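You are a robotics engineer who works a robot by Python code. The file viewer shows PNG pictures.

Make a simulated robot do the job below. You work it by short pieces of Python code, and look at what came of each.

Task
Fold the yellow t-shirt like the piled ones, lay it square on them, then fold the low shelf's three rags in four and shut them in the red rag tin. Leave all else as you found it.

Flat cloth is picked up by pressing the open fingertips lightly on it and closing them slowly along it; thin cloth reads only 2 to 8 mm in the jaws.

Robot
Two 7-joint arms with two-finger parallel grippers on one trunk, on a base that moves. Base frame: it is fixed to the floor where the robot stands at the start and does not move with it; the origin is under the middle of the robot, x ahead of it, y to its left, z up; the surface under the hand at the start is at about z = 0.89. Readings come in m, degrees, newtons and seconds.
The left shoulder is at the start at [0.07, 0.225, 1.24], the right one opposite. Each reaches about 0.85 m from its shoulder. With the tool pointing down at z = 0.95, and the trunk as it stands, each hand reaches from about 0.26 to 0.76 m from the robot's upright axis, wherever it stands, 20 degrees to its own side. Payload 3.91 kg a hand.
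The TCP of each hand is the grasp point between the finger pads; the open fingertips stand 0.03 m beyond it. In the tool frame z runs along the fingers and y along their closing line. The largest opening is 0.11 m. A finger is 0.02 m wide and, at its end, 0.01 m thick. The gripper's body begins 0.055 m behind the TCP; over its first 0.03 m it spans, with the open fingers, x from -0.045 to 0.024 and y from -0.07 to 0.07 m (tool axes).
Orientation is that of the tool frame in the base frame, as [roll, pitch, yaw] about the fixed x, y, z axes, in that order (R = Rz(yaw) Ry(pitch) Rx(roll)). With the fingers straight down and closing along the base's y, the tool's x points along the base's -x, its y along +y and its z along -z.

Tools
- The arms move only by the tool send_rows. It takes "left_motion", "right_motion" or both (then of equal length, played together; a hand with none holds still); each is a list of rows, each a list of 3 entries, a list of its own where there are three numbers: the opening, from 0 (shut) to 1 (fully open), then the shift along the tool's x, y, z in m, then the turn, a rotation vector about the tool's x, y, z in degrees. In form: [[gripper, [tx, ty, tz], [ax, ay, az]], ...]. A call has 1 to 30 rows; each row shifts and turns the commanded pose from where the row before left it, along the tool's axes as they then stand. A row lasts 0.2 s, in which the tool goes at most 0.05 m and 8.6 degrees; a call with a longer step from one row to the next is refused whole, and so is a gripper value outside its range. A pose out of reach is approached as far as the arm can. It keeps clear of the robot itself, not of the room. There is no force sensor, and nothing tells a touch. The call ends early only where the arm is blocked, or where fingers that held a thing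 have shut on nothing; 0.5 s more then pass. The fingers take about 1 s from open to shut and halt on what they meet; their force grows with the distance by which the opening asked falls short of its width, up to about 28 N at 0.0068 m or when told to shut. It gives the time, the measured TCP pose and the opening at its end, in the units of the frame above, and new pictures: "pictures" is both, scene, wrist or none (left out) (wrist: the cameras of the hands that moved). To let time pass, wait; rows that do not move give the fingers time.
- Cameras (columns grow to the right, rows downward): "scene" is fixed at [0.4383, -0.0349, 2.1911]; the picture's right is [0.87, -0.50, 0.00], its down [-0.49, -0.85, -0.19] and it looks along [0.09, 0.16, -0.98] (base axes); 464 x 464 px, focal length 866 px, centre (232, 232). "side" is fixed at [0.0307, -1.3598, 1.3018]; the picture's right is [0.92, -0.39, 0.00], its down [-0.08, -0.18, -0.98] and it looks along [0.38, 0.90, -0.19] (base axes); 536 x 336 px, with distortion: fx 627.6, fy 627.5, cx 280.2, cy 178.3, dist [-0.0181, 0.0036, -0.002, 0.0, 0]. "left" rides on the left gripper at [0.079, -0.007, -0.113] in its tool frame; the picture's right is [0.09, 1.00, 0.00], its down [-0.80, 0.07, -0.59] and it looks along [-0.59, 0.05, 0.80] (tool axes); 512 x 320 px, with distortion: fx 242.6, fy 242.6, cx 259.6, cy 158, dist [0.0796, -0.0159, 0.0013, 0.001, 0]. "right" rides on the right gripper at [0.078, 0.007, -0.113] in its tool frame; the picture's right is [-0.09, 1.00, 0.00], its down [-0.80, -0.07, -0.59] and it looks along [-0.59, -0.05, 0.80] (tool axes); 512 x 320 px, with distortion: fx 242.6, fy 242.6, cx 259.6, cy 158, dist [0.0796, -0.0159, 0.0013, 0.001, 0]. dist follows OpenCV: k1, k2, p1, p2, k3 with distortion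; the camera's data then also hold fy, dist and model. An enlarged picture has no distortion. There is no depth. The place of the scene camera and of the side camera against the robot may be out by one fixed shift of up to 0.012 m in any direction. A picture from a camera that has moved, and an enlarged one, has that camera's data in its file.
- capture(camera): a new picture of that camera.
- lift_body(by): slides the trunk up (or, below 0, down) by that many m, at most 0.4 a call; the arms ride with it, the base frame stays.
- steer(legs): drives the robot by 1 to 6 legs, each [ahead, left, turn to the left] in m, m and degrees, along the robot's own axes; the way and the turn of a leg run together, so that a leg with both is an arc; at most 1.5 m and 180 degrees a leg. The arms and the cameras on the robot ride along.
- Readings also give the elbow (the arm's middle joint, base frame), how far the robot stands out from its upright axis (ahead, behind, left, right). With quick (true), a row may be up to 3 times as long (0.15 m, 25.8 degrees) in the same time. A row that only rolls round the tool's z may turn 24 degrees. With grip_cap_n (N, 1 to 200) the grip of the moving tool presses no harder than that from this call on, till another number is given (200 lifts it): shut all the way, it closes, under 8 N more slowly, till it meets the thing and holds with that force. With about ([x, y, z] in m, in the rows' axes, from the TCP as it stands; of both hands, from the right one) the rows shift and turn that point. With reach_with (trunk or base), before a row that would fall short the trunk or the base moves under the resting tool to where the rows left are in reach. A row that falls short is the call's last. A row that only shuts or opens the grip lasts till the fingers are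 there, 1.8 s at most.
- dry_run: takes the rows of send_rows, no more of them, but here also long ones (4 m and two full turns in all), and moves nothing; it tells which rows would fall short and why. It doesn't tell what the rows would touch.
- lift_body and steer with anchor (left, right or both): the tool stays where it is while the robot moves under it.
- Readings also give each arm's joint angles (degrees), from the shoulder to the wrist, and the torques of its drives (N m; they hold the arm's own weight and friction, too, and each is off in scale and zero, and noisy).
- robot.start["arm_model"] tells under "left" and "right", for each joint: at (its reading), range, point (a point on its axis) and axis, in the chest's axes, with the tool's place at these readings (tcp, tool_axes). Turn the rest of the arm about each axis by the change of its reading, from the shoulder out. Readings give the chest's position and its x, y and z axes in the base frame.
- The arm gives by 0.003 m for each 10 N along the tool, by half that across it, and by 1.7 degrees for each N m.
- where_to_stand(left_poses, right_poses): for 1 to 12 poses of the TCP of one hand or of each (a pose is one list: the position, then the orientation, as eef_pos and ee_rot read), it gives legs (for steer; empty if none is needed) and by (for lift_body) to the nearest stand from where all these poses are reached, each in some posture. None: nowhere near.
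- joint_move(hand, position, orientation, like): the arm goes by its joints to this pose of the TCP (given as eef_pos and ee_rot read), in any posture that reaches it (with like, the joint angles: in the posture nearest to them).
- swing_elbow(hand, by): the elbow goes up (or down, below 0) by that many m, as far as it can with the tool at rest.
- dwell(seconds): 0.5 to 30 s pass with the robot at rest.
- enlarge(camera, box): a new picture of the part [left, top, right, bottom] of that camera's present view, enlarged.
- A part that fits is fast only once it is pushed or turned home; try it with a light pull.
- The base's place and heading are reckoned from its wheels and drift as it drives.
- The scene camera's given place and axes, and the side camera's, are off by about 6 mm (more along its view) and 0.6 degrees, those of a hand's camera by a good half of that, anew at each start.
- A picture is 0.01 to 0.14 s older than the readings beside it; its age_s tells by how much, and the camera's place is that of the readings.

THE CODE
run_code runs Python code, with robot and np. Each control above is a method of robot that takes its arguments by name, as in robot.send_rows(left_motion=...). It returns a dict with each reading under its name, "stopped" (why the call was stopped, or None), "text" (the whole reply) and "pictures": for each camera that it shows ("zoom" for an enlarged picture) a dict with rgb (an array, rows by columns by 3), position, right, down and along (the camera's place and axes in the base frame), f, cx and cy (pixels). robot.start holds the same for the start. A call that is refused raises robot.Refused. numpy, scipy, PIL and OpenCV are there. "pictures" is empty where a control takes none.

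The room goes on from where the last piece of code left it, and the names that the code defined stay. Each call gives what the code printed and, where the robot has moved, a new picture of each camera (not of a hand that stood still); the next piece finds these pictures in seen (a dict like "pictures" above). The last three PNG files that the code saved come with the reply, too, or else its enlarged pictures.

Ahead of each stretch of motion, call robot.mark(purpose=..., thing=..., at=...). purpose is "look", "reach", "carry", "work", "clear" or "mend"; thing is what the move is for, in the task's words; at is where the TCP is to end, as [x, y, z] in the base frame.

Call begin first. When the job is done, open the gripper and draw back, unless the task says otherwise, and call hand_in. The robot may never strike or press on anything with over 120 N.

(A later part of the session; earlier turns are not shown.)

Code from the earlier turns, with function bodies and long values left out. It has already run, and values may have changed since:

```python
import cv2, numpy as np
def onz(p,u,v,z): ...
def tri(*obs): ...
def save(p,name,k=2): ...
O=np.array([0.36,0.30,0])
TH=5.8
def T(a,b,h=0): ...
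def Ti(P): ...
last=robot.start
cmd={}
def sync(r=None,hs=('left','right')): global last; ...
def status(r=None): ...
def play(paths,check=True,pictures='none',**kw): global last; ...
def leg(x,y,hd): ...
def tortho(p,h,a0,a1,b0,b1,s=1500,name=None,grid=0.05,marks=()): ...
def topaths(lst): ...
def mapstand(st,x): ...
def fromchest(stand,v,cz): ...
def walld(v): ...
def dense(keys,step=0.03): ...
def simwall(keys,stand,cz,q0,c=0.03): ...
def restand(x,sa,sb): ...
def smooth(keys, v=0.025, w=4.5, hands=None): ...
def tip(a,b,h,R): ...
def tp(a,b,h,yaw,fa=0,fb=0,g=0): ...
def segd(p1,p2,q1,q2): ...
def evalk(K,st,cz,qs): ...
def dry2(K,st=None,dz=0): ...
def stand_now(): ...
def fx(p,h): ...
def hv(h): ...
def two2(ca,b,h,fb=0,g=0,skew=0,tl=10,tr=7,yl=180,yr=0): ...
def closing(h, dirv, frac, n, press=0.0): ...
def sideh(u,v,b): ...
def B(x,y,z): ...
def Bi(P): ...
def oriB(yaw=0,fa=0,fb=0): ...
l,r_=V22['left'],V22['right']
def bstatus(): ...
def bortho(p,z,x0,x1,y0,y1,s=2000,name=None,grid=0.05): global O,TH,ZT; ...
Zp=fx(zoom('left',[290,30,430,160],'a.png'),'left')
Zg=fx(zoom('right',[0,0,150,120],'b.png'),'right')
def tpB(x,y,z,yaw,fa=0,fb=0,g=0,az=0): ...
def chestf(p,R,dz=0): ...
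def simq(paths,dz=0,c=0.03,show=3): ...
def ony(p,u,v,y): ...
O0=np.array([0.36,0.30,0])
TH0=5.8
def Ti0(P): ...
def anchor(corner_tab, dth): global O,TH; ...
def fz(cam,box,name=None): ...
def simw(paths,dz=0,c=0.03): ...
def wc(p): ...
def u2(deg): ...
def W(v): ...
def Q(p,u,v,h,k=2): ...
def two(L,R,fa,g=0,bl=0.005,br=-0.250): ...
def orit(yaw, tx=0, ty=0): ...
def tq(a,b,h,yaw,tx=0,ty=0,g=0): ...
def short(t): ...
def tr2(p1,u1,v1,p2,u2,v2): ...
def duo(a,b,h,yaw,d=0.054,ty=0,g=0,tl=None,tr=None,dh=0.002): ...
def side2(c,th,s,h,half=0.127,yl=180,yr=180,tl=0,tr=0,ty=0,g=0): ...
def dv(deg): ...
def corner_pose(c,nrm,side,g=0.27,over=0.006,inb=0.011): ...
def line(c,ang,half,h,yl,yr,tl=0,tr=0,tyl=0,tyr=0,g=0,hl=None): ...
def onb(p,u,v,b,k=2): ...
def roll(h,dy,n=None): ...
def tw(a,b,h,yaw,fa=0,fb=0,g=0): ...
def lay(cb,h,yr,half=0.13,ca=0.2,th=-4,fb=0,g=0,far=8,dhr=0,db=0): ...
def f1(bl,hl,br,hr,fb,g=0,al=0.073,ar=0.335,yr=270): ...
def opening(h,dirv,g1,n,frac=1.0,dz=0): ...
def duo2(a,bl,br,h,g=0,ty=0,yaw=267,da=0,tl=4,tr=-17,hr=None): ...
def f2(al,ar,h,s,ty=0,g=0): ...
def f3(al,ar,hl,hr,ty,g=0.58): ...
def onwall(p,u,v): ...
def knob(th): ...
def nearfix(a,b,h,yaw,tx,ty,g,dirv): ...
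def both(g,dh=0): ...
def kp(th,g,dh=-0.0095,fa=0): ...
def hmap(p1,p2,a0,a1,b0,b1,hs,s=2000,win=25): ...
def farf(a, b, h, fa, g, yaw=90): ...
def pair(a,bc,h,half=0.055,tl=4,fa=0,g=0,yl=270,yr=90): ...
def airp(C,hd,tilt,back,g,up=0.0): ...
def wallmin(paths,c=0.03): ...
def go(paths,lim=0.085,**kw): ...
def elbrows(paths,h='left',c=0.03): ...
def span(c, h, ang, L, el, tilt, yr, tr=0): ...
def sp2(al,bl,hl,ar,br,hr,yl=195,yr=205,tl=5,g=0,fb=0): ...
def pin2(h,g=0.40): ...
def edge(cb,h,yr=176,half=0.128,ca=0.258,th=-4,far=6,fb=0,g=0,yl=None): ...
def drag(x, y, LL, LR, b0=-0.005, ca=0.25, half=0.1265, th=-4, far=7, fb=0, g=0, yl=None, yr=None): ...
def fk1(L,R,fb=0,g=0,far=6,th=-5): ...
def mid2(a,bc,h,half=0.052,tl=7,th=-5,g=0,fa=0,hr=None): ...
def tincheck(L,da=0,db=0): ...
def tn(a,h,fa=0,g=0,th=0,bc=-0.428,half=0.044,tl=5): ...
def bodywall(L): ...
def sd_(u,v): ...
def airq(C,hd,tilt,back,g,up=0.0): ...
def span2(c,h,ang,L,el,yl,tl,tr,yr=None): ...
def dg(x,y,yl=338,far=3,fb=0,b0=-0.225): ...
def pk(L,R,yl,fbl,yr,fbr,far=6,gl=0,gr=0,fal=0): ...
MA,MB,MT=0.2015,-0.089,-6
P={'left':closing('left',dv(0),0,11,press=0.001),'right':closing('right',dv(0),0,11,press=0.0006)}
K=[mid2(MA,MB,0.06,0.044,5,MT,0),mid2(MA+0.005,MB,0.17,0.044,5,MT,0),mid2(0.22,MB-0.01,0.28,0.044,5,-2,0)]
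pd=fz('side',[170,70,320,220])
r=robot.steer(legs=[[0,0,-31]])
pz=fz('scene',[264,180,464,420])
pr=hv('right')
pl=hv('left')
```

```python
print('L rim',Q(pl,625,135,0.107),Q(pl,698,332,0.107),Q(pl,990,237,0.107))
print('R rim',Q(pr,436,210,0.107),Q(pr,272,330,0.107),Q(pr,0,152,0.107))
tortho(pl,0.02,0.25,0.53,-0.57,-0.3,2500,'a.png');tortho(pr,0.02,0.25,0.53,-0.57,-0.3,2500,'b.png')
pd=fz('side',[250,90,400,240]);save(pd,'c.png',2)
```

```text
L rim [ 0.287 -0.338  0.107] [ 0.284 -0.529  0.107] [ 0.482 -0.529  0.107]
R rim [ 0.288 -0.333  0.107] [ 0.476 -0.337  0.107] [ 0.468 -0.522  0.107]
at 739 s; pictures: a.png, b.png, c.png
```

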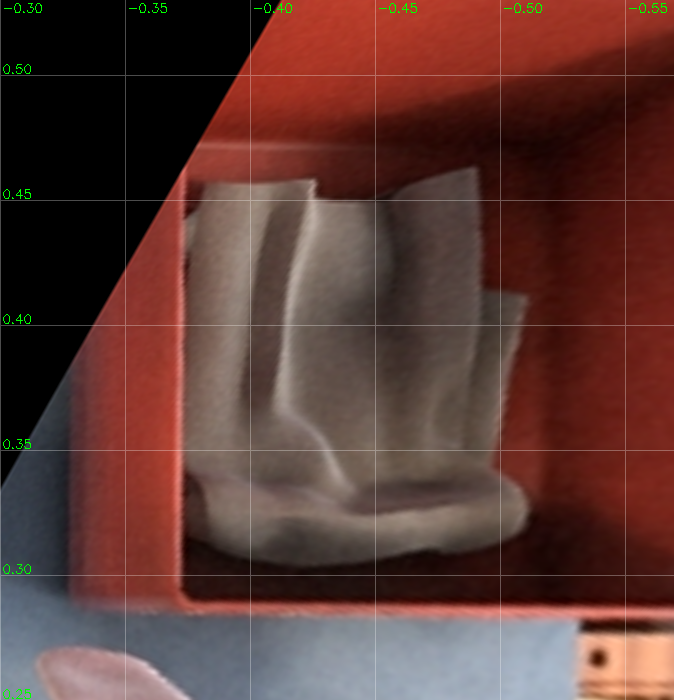

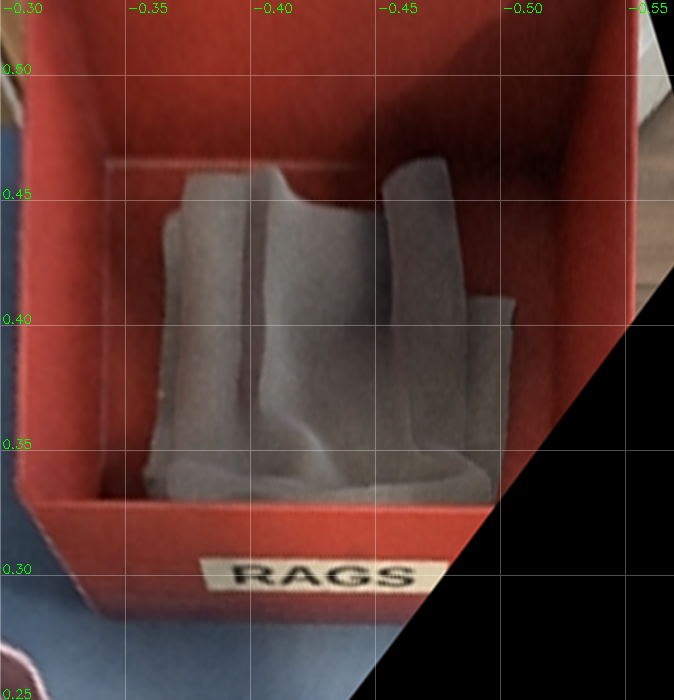

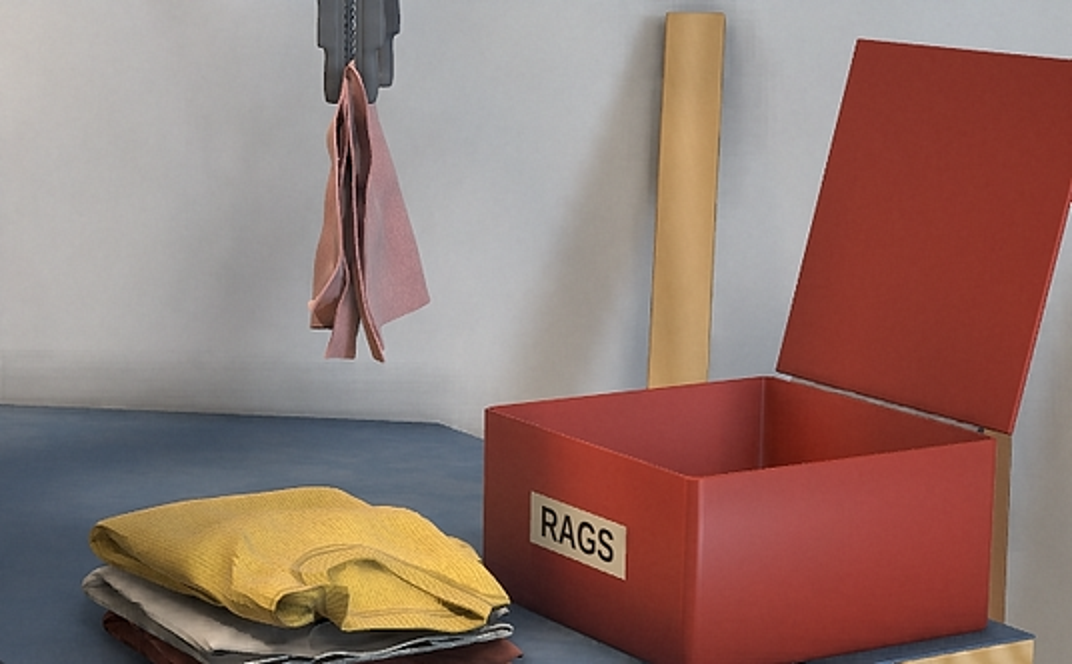

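```python
DA=-0.007
K=[tn(0.32,0.282,0,0,-19,-0.38),tn(0.40,0.275,5,0,-5,-0.422),tn(0.438,0.235,11,0,0,-0.429),tn(0.449,0.185,15,0,0,-0.429)]
K2=[tn(0.451,0.163,15,bc=-0.429),tn(0.422,0.133,11,bc=-0.429),tn(0.385,0.098,6,bc=-0.429),tn(0.349,0.062,0,bc=-0.429)]
print(short(dry2(K+K2)))
P=smooth(K+K2,0.018,4);print([tincheck(P[h],DA) for h in P])
robot.mark(purpose='carry',thing='pink rag',at=list(K2[-1]['right'][0]))
ok=go(smooth(K,0.02,4));status()
pr=hv('right');pl=hv('left');save(pr,'b.png');save(pl,'c.png')
pd=fz('side',[290,70,440,220]);save(pd,'a.png',2)
```

```text
every row is in reach
[np.float64(0.0237), np.float64(0.0237)]
t 743.5 stopped None base [0.2137, 0.0778, -12.4] chest z 1.4177
  left tab [ 0.435 -0.384  0.213] rot [165.0, 4.5, 91.9] gap 0.0105 lag [ 0.4 -1.9 -0.5] q [  97   -3 -119   56  -61    8   78] elb [0.612, 0.184, 1.445]
  right tab [ 0.434 -0.476  0.214] rot [-165.1, 4.8, -85.4] gap 0.0043 lag [-0.4 -0.6  0.1] q [ 101   14 -126   64  -48   18   41] elb [0.504, -0.28, 1.464]
at 744 s; pictures: scene, right, left, side, b.png, c.png, a.png
```

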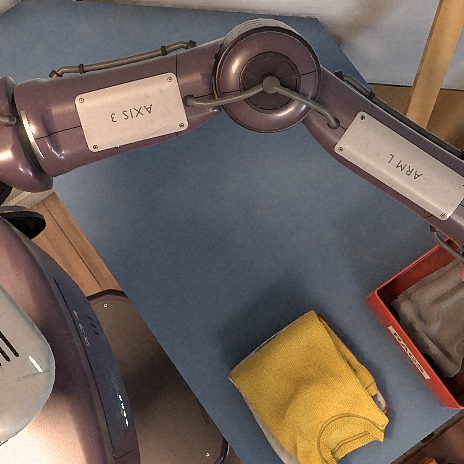

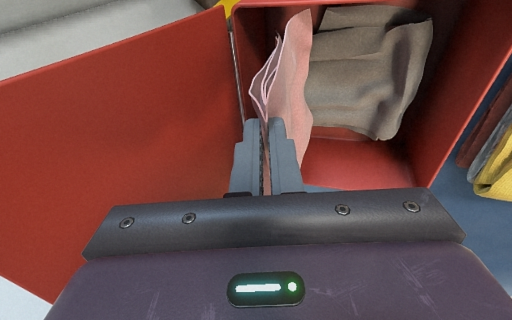

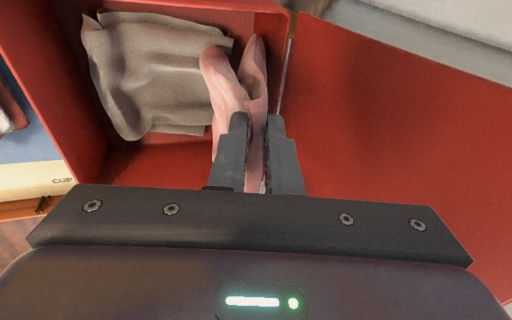

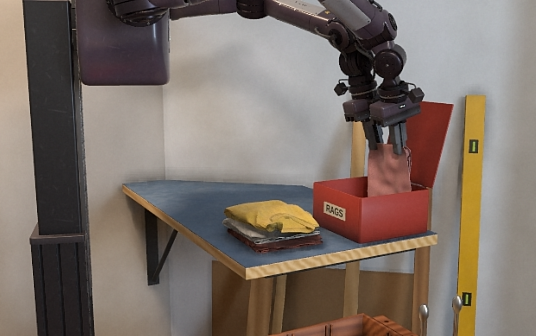

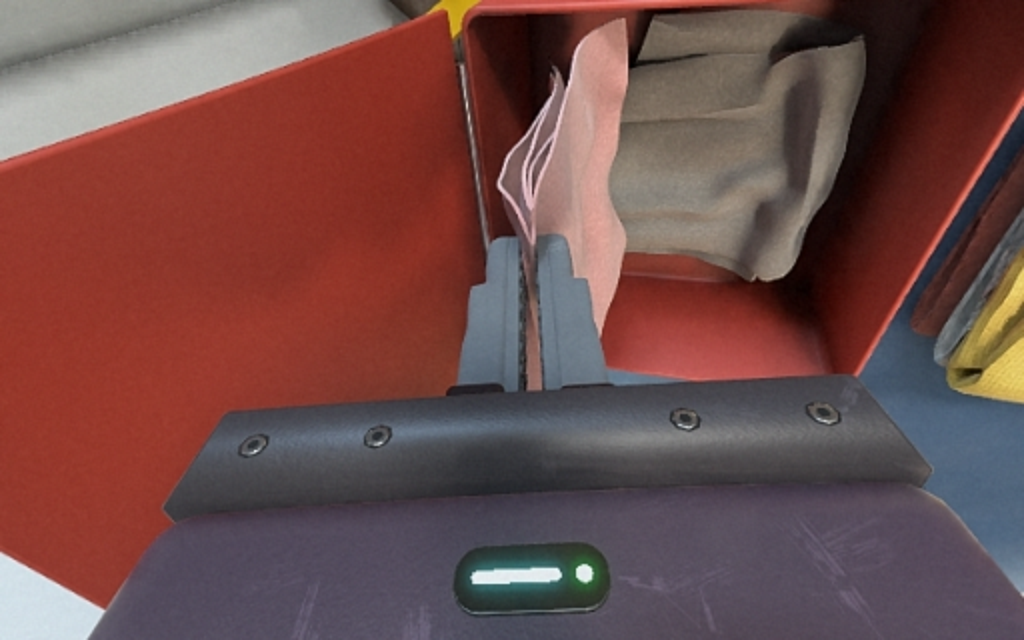

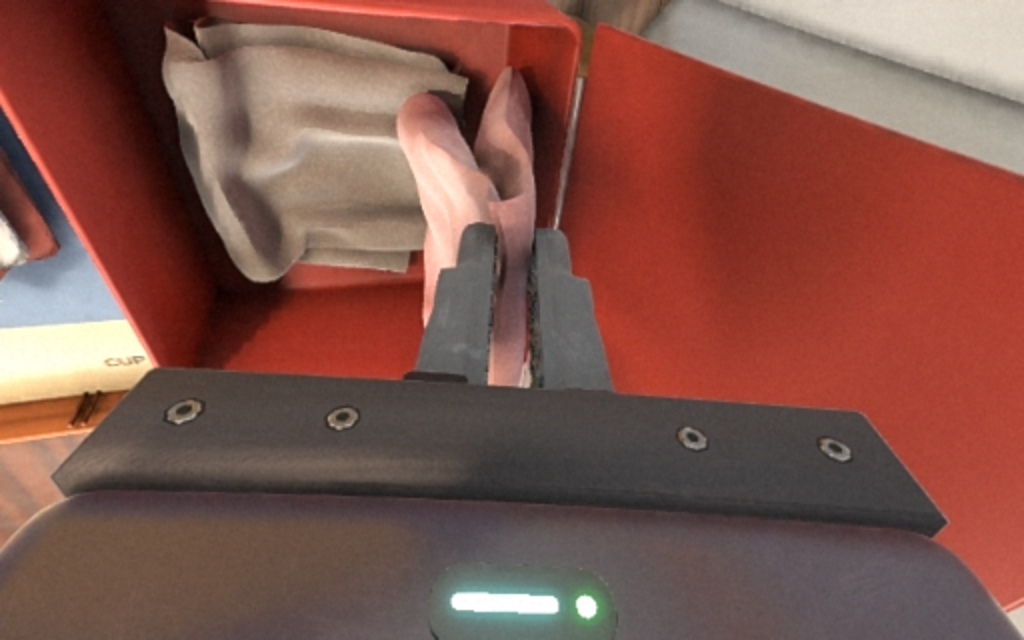

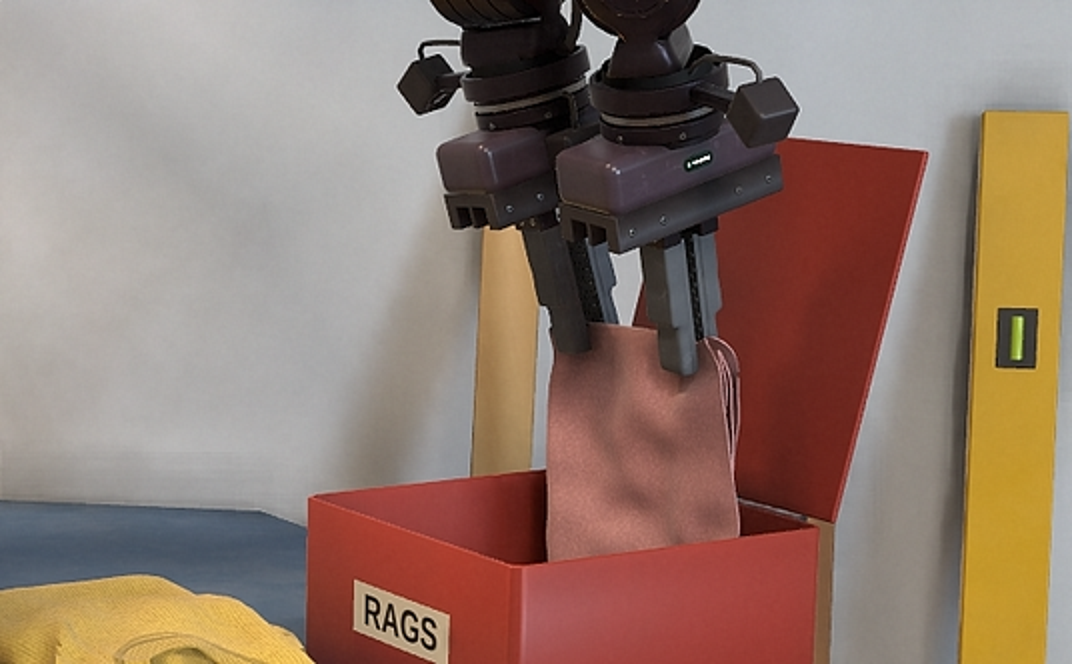

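```python
K2=[tn(0.448,0.162,15,bc=-0.429),tn(0.420,0.133,11,bc=-0.429),tn(0.385,0.098,6,bc=-0.429),tn(0.350,0.064,0,bc=-0.429)]
P=smooth(K2,0.013,4);print([tincheck(P[h],DA) for h in P])
robot.mark(purpose='carry',thing='pink rag',at=list(K2[-1]['right'][0]))
ok=go(P);status()
pr=hv('right');pl=hv('left');save(pr,'b.png');save(pl,'c.png')
```

```text
[np.float64(0.0266), np.float64(0.0266)]
t 748.2 stopped None base [0.2137, 0.0778, -12.4] chest z 1.4163
  left tab [ 0.343 -0.384  0.094] rot [179.9, 4.9, 93.2] gap 0.0105 lag [-0.4 -1.2  0.4] q [  84   -4 -119   55  -58   12   80] elb [0.608, 0.179, 1.375]
  right tab [ 0.342 -0.476  0.094] rot [-179.8, 5.0, -86.6] gap 0.0043 lag [-0.6 -0.4  0.1] q [  88   16 -124   64  -54   17   38] elb [0.504, -0.286, 1.396]
at 748 s; pictures: scene, right, left, side, b.png, c.png
```

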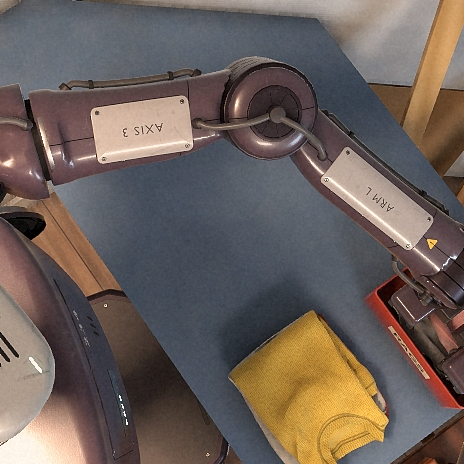

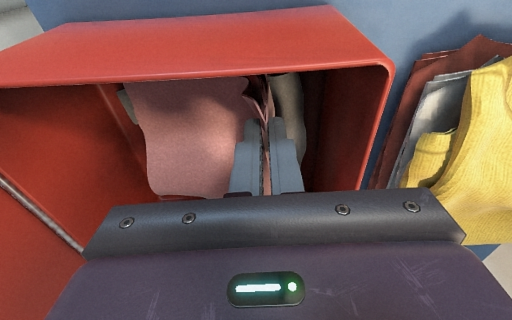

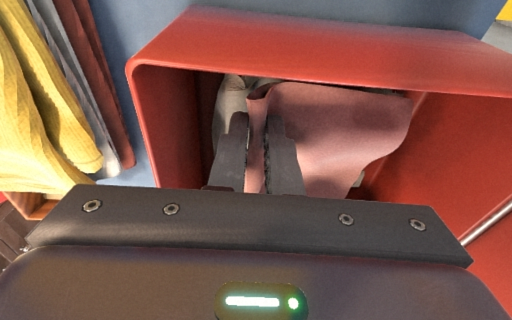

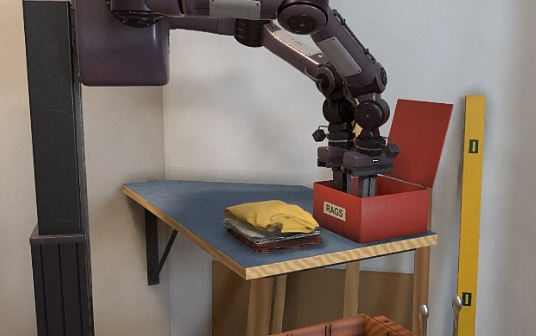

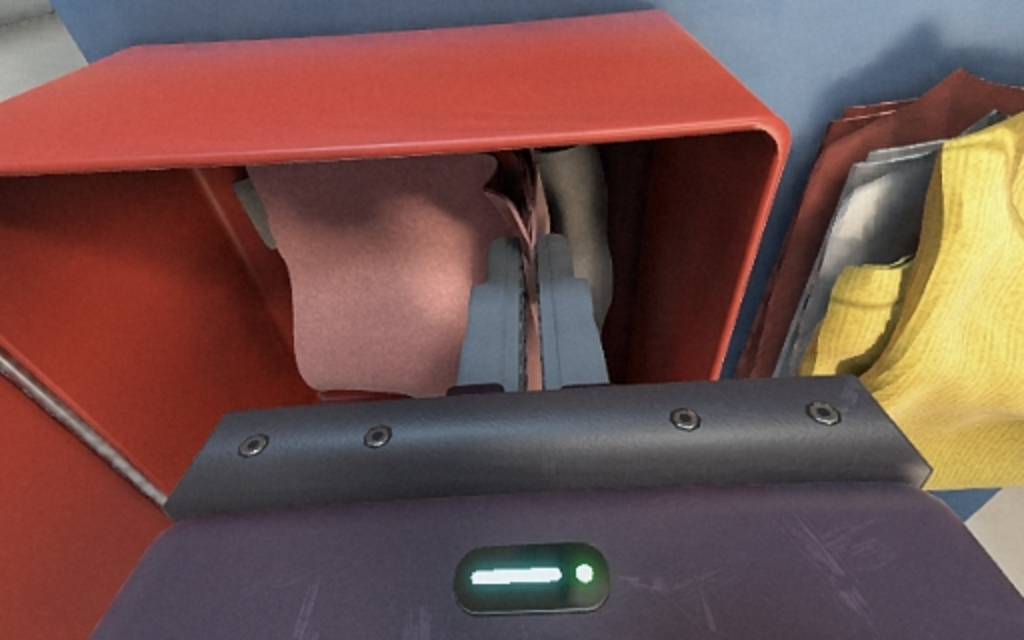

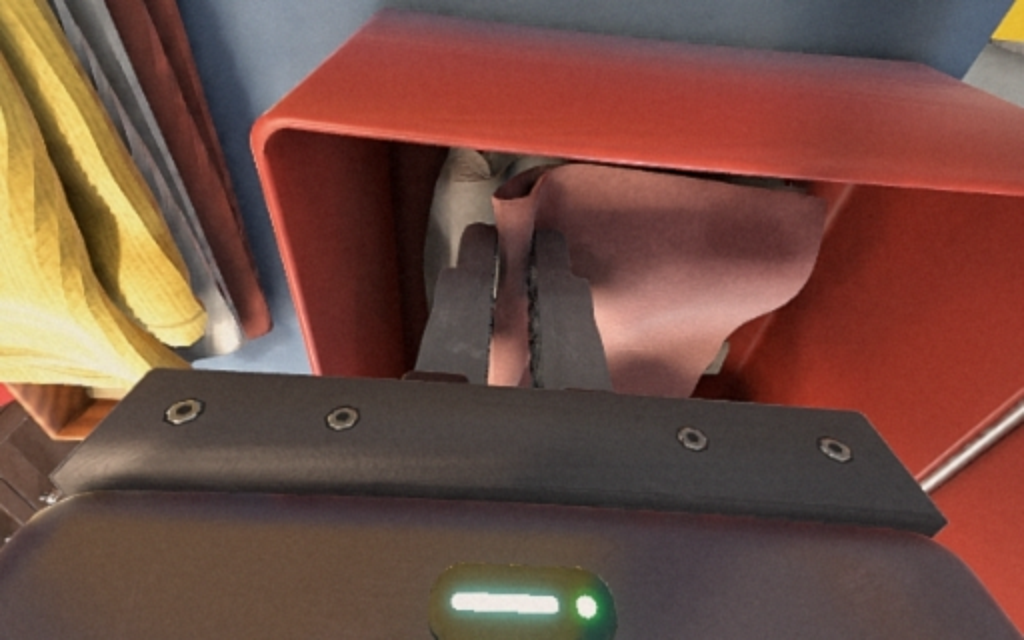

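```python
K=[tn(0.345,0.058,3,0,bc=-0.429)]
P=smooth(K,0.008,3)
for h in P:
    P[h]+=[tn(a,hh,fa,g,bc=-0.429)[h] for a,hh,fa,g in [(0.343,0.058,3,0.15),(0.341,0.059,3,0.24),(0.339,0.063,3,0.29),(0.338,0.072,3,0.31),(0.337,0.084,3,0.31),(0.337,0.10,3,0.31),(0.338,0.12,2,0.31),(0.342,0.145,1,0.31),(0.348,0.168,0,0.31),(0.352,0.18,0,0.31)]]
print([tincheck(P[h],DA) for h in P])
# finger clearance to near wall
def fingercheck(L,da):
    w=1
    for p,R,g in L:
        for z,t in ((0.03,0.01),(0.005,0.017),(-0.055,0.022)):
            for s in (-1,1):
                q=Ti(p+R@np.array([0,s*(g*0.055+t),z]))
                if q[2]<0.11:w=min(w,q[0]-da-0.295)
    return round(w,4)
print([fingercheck(P[h],DA) for h in P])
robot.mark(purpose='clear',thing='pink rag',at=list(P['right'][-1][0]))
ok=go(P);status()
pr=hv('right');pl=hv('left');save(pr,'b.png');save(pl,'c.png')
```

```text
[np.float64(0.0304), np.float64(0.0304)]
[np.float64(0.0067), np.float64(0.0067)]
t 751.2 stopped None base [0.2137, 0.0778, -12.4] chest z 1.4175
  left tab [ 0.345 -0.383  0.211] rot [179.9, 4.8, 93.2] gap 0.0335 lag [-0.4 -1.   0.7] q [  97    1 -113   67  -66   16   84] elb [0.617, 0.203, 1.447]
  right tab [ 0.344 -0.476  0.21 ] rot [-180.0, 5.0, -86.7] gap 0.0351 lag [-0.5 -0.8  0.4] q [ 100   21 -119   74  -65   20   39] elb [0.49, -0.308, 1.46]
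at 751 s; pictures: scene, right, left, side, b.png, c.png
```

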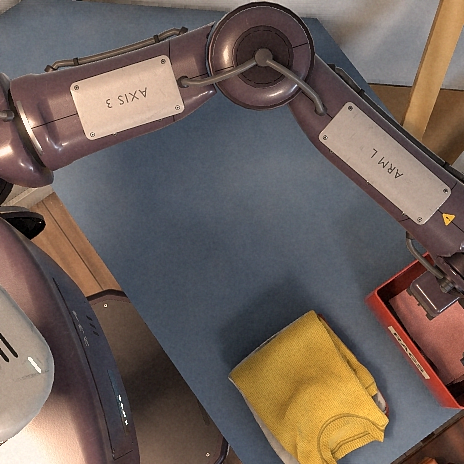

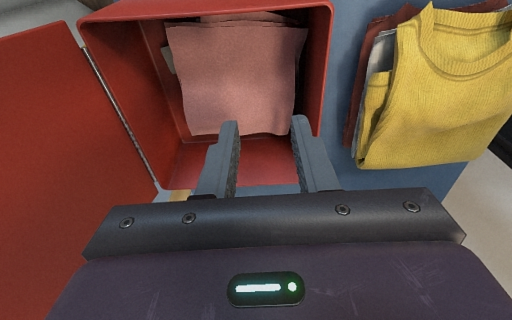

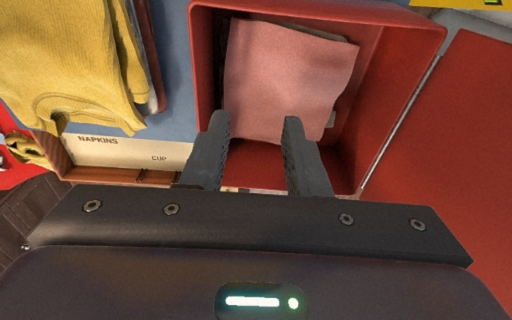

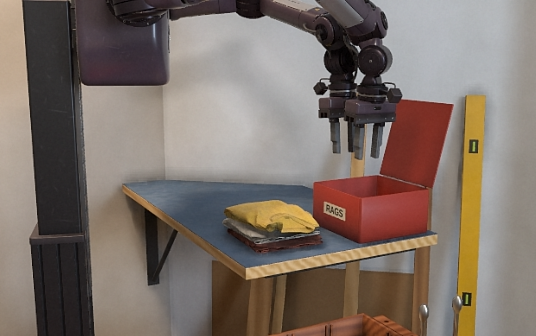

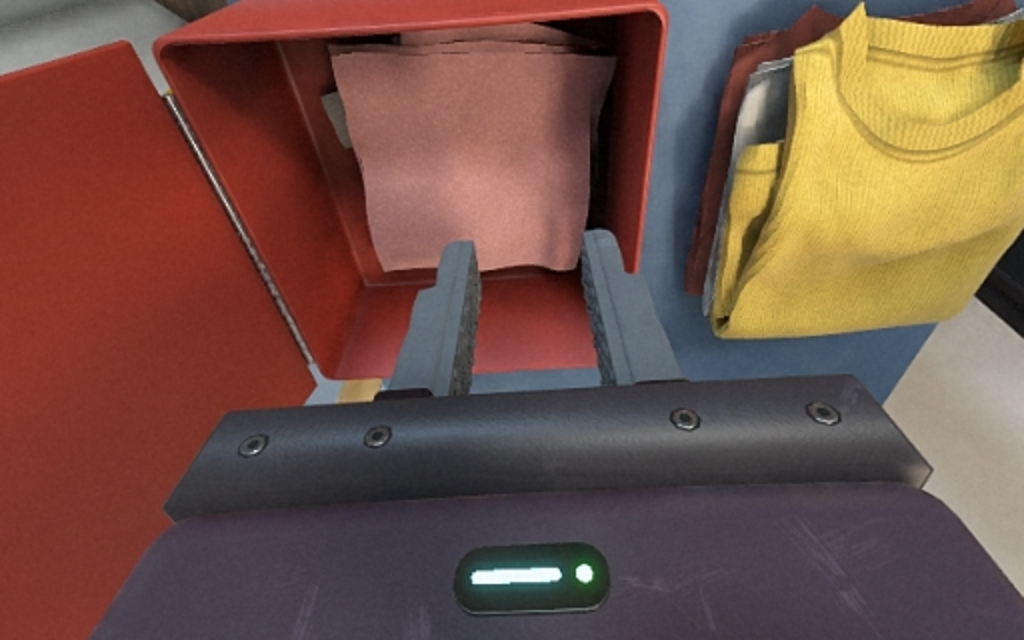

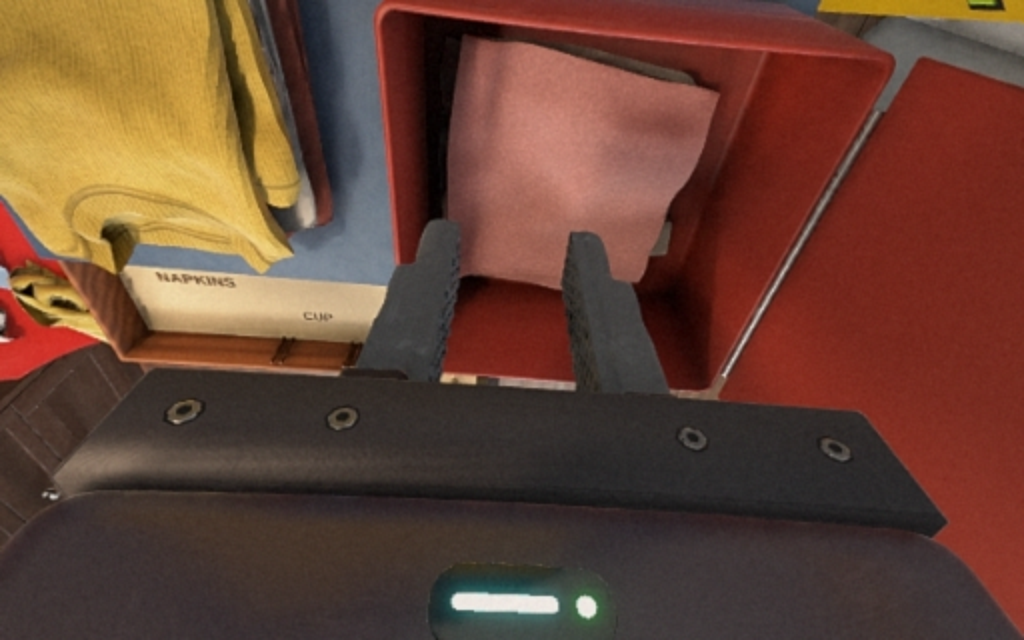

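```python
print(tr2(pr,332,56,pl,643,281),tr2(pr,615,58,pl,458,275),tr2(pr,385,270,pl,718,94),tr2(pr,577,266,pl,464,36))
print(O,TH,O0,TH0)
```

```text
(array([ 0.445, -0.505,  0.027]), [0.0025, 0.0025]) (array([ 0.306, -0.498,  0.048]), [0.0073, 0.0073]) (array([ 0.452, -0.373,  0.033]), [0.0007, 0.0007]) (array([ 0.314, -0.359,  0.025]), [0.0008, 0.0008])
[0.374 0.288 0.   ] 3.1999999999999997 [0.36 0.3  0.  ] 5.8
at 751 s; pictures: none, as the robot has not moved
```

```python
bstatus()
K=[{'left':tpB(0.48,0.03,1.10,262,0,0,0.35),'right':tpB(0.50,-0.13,1.10,122,0,0,0.35)},
   {'left':tpB(0.41,0.095,1.115,218,0,0,0.4),'right':tpB(0.42,-0.125,1.115,155,0,0,0.4)},
   {'left':tpB(0.36,0.12,1.12,180,0,0,0.42),'right':tpB(0.36,-0.12,1.12,180,0,0,0.42)}]
print(short(dry2(K)))
P=smooth(K,0.03,8);print(len(P['left']),wallmin(P))
robot.mark(purpose='reach',thing='green rag on the low shelf',at=list(K[-1]['left'][0]))
ok=go(P);bstatus()
for h in ('left','right'):print(np.hypot(*Bi(last[h+'_elbow'])[:2]))
```

```text
t 751.2 stopped None base [0.2137, 0.0778, -12.4] chest z 1.4175 out [0.64, 0.26, 0.29, 0.4]
  left B [ 0.546 -0.037  1.101] gap 0.0335 lag [-0.4 -1.   0.7] q [  97    1 -113   67  -66   16   84] elb [0.367 0.209 1.447]
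  right B [ 0.571 -0.127  1.1  ] gap 0.0351 lag [-0.5 -0.8  0.4] q [ 100   21 -119   74  -65   20   39] elb [ 0.353 -0.317  1.46 ]
every row is in reach
16 [np.float64(0.18738014953764148), np.float64(0.34923994054203944)]
t 755.4 stopped None base [0.2137, 0.0778, -12.4] chest z 1.416 out [0.46, 0.26, 0.45, 0.45]
  left B [0.36  0.118 1.151] gap 0.0449 lag [-0.8 -1.8  0.6] q [ 121   33 -124  128  -62   11    1] elb [0.298 0.371 1.542]
  right B [ 0.36 -0.12  1.15] gap 0.046 lag [-0.3  0.4  0.4] q [ 118   34 -120  128  -65   10    1] elb [ 0.302 -0.38   1.53 ]
0.4754422467555865
0.4851994744432438
at 755 s; pictures: scene, right, left, side
```

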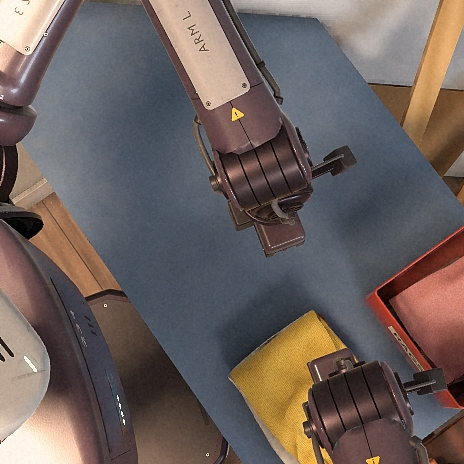

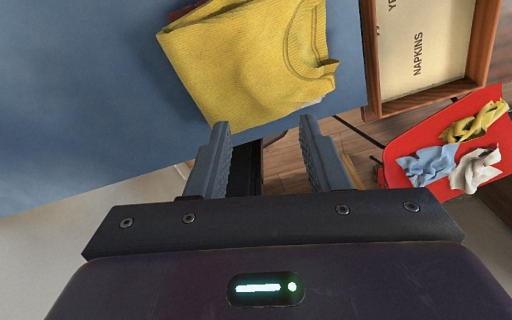

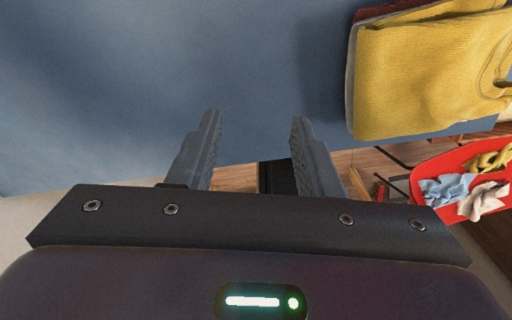

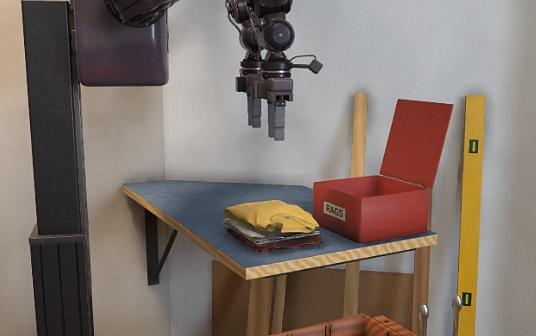

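```python
l1=leg(0.1013,0.0625,22);print(l1,Ti([0.1013,0.0625,0]))
robot.mark(purpose='reach',thing='green rag on the low shelf',at=[-0.26,-0.08,1.15])
r=robot.steer(legs=[l1,[0,0,162.4]]);sync(r);bstatus();print(stand_now())
pr=hv('right');pl=hv('left');save(pr,'b.png');save(pl,'c.png')
```

```text
[-0.11500564865073866, -0.00592961152257675, 34.4] [-0.285 -0.21  -0.89 ]
t 763.9 stopped None base [0.1006, 0.0615, -176.6] chest z 1.4159 out [0.46, 0.26, 0.45, 0.45]
  left B [0.365 0.124 1.15 ] gap 0.0449 lag [0. 0. 0.] q [ 121   33 -124  128  -62   11    1] elb [0.303 0.377 1.542]
  right B [ 0.364 -0.114  1.15 ] gap 0.046 lag [0. 0. 0.] q [ 118   34 -120  128  -65   10    1] elb [ 0.308 -0.373  1.53 ]
(np.float64(-0.28526787151264854), np.float64(-0.21080594358411944), -179.79999999999998)
at 764 s; pictures: scene, right, left, side, b.png, c.png
```

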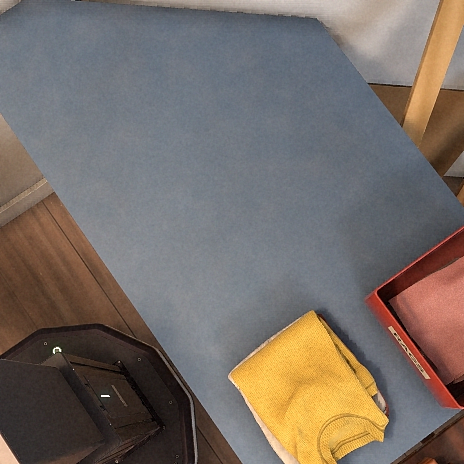

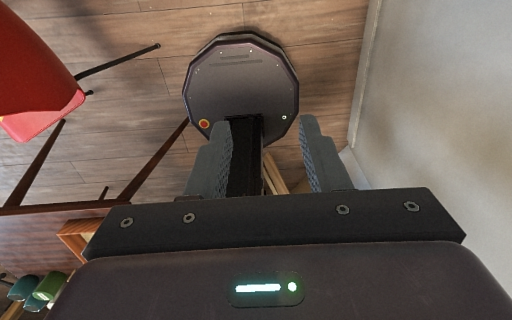

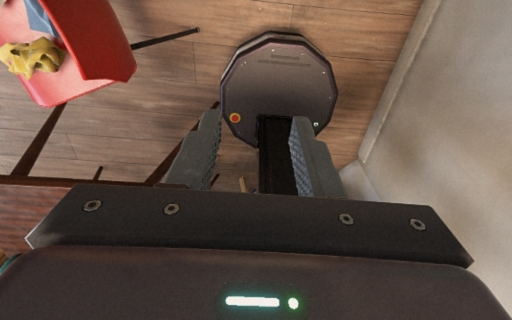

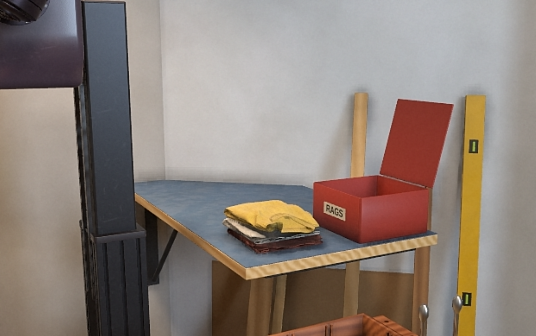

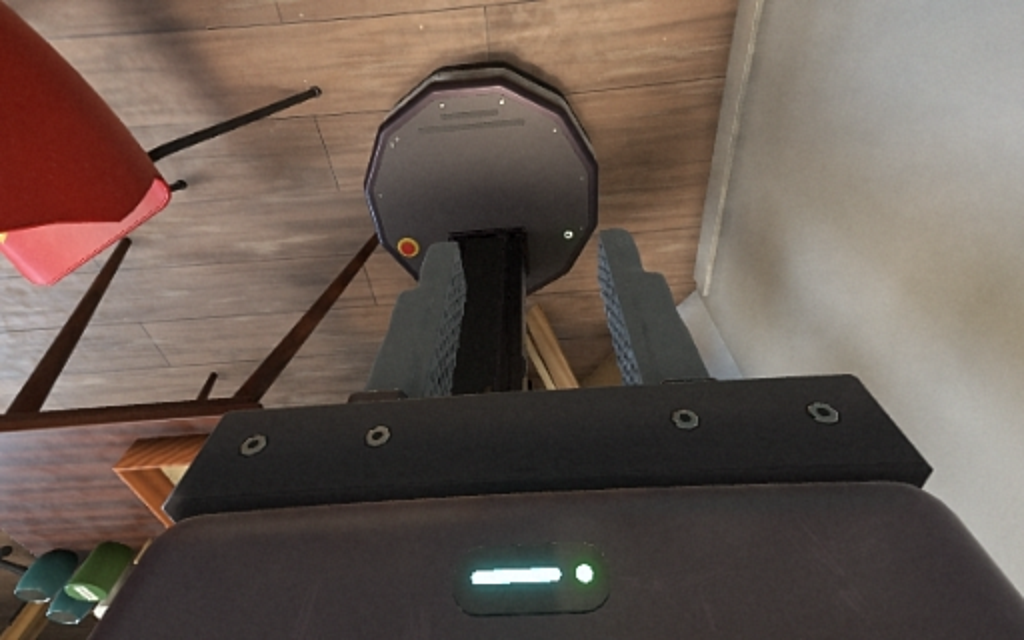

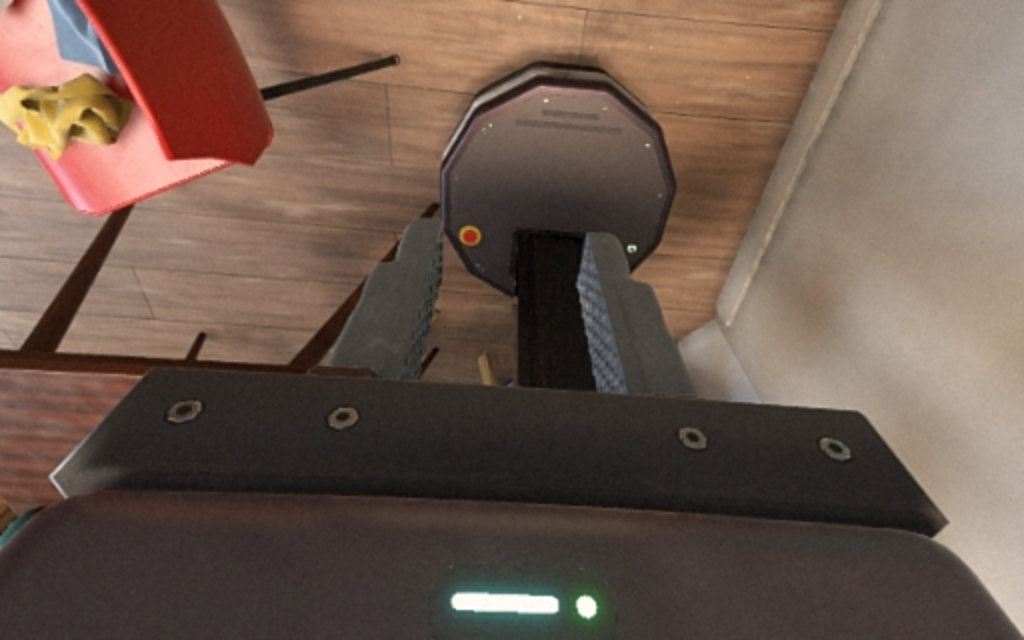

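```python
X,e=tri((pl,255/2,163/2),(pr,165/2,205/2));print('chair top',Bi(X).round(3),e)
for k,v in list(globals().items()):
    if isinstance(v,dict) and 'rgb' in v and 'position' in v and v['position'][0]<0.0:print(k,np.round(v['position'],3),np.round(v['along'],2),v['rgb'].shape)
import os;print(os.getcwd(),[f for f in os.listdir('.') if f.endswith('.png')])
```

```text
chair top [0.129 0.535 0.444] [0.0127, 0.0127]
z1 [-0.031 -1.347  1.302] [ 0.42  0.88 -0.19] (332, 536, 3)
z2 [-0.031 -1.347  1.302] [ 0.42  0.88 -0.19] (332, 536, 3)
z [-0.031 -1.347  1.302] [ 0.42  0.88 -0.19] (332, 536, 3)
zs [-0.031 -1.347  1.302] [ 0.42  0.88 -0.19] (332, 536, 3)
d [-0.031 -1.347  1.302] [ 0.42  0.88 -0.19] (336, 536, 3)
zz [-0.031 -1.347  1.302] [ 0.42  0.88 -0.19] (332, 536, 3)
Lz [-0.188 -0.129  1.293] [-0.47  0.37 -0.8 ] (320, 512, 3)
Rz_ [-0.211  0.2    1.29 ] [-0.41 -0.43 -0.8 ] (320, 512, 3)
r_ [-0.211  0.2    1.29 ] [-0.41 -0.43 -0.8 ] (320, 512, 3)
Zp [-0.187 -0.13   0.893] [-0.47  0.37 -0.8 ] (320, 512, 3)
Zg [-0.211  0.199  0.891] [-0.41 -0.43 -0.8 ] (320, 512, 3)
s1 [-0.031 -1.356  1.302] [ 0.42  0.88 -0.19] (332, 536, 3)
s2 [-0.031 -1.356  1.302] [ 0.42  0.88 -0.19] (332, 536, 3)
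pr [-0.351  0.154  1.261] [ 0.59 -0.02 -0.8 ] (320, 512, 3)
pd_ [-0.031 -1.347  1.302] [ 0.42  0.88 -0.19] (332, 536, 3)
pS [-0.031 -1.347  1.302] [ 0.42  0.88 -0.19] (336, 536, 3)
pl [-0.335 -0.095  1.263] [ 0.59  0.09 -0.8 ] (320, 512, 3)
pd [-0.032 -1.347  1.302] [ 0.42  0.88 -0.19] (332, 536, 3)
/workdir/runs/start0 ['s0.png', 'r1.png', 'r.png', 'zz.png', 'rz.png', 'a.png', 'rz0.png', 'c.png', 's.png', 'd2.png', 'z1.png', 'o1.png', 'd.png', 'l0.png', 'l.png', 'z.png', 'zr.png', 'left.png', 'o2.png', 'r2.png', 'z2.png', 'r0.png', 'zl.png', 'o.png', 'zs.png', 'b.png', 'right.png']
at 764 s; pictures: none, as the robot has not moved
```

```python
save(Zg,'a.png');save(Zp,'b.png');save(r_,'c.png')
print(Zg['f'],Zp['f'],r_['f'])
```

```text
667.6 608.6 242.6
at 764 s; pictures: a.png, b.png, c.png
```

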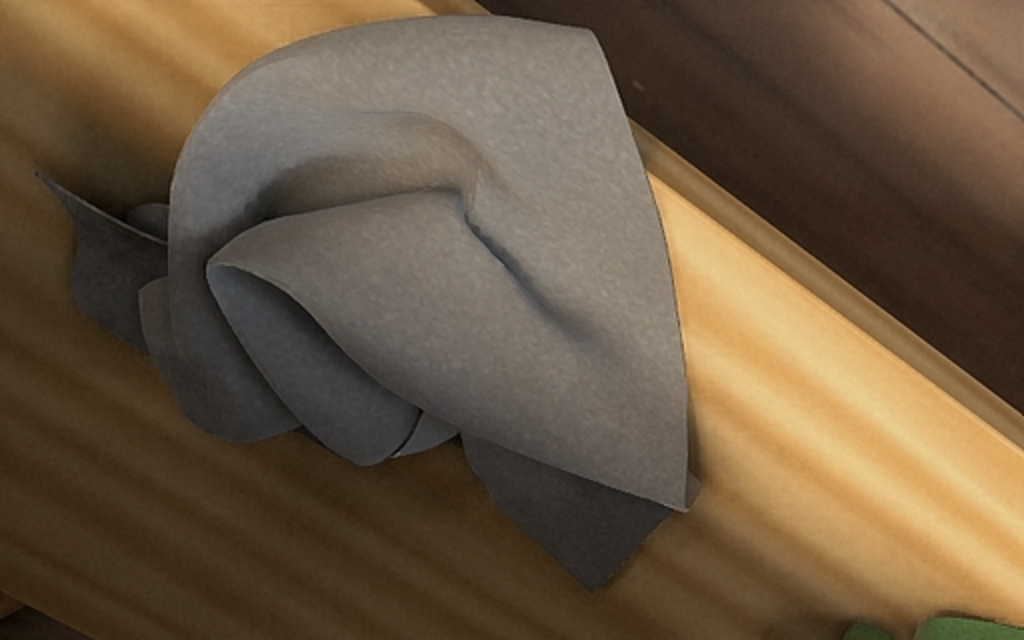

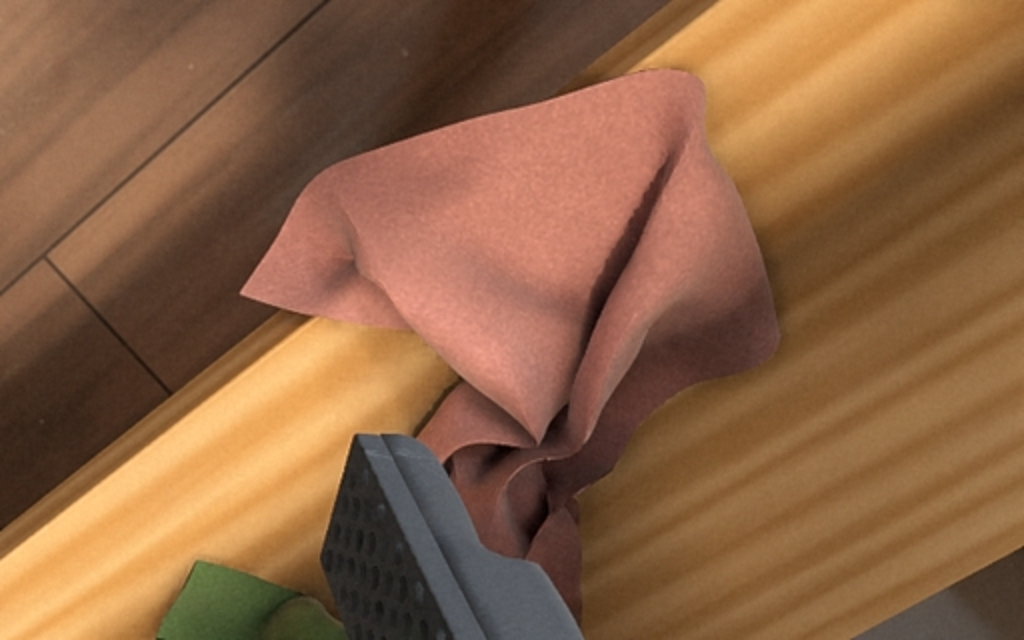

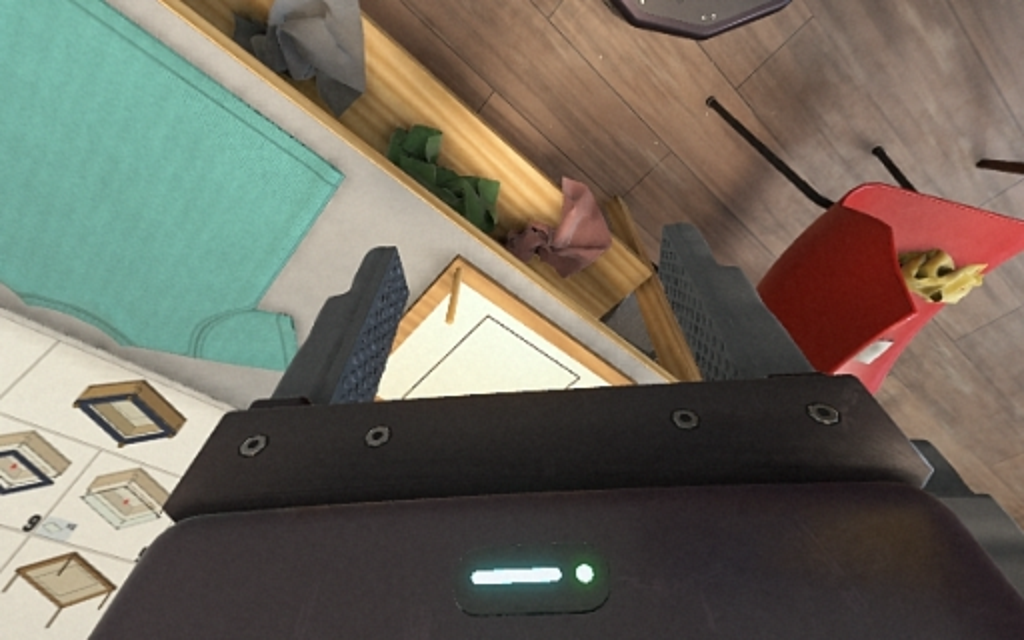

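```python
f1o=onz(r_,712/2,100/2,0.008);f2o=onz(r_,877/2,150/2,0.008)
f1n=onz(pr,316/2,91/2,0.008);f1l=onz(pl,395/2,60/2,0.008);f2n=onz(pr,181/2,185/2,0.008)
print('old odom',f1o.round(3),f2o.round(3));print('now odom',f1n.round(3),f1l.round(3),f2n.round(3))
print('B old',Bi(f1o).round(3),Bi(f2o).round(3),'B now',Bi(f1n).round(3),Bi(f1l).round(3),Bi(f2n).round(3))
# bench top front edge and shelf edge, old picture in the present robot frame
print('bench',[Bi(onz(r_,u/2,v/2,0.83)).round(3) for u,v in ((170,5),(400,178),(660,375))])
print('shelf',[Bi(onz(r_,u/2,v/2,0.44)).round(3) for u,v in ((365,15),(560,185),(648,268))])
print('green',[Bi(onz(r_,u/2,v/2,0.445)).round(3) for u,v in ((500,181),(443,131))])
```

```text
old odom [-0.081 -0.335  0.008] [ 0.142 -0.734  0.008]
now odom [-0.101 -0.336  0.008] [-0.09  -0.339  0.008] [ 0.118 -0.746  0.008]
B old [0.205 0.385 0.008] [0.006 0.796 0.008] B now [0.225 0.385 0.008] [0.214 0.388 0.008] [0.03  0.807 0.008]
bench [array([ 0.512, -0.33 ,  0.83 ]), array([ 0.507, -0.127,  0.83 ]), array([0.502, 0.265, 0.83 ])]
shelf [array([ 0.511, -0.271,  0.44 ]), array([0.498, 0.119, 0.44 ]), array([0.503, 0.373, 0.44 ])]
green [array([0.564, 0.032, 0.445]), array([ 0.563, -0.093,  0.445])]
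at 764 s; pictures: none, as the robot has not moved
```

```python
print([Bi(onz(Zp,u/2,v/2,0.446)).round(3) for u,v in ((198,562),(158,635),(300,592))])
bortho(r_,0.45,0.45,0.75,-0.2,0.15,2000,'a.png')
robot.mark(purpose='reach',thing='green rag on the low shelf',at=list(B(0.365,0.124,0.665)))
r=robot.lift_body(by=-0.4);sync(r);bstatus()
if not r['stopped']:
    r=robot.lift_body(by=-0.085);sync(r);bstatus()
```

```text
[array([0.571, 0.036, 0.446]), array([ 0.591, -0.002,  0.446]), array([0.614, 0.06 , 0.446])]
t 769.1 stopped None base [0.1006, 0.0615, -176.7] chest z 1.0158 out [0.46, 0.26, 0.45, 0.45]
  left B [0.364 0.124 0.751] gap 0.0449 lag [0. 0. 0.] q [ 121   33 -123  128  -62   11    1] elb [0.302 0.378 1.142]
  right B [ 0.364 -0.114  0.751] gap 0.046 lag [0. 0. 0.] q [ 118   34 -120  128  -65   10    1] elb [ 0.308 -0.374  1.131]
t 770.7 stopped None base [0.1006, 0.0615, -176.7] chest z 0.931 out [0.46, 0.26, 0.45, 0.45]
  left B [0.364 0.124 0.667] gap 0.0449 lag [0. 0. 0.] q [ 121   33 -123  128  -62   11    0] elb [0.302 0.378 1.057]
  right B [ 0.364 -0.113  0.666] gap 0.046 lag [0. 0. 0.] q [ 118   34 -120  128  -65   10    1] elb [ 0.308 -0.373  1.046]
at 771 s; pictures: scene, right, left, side, a.png
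```

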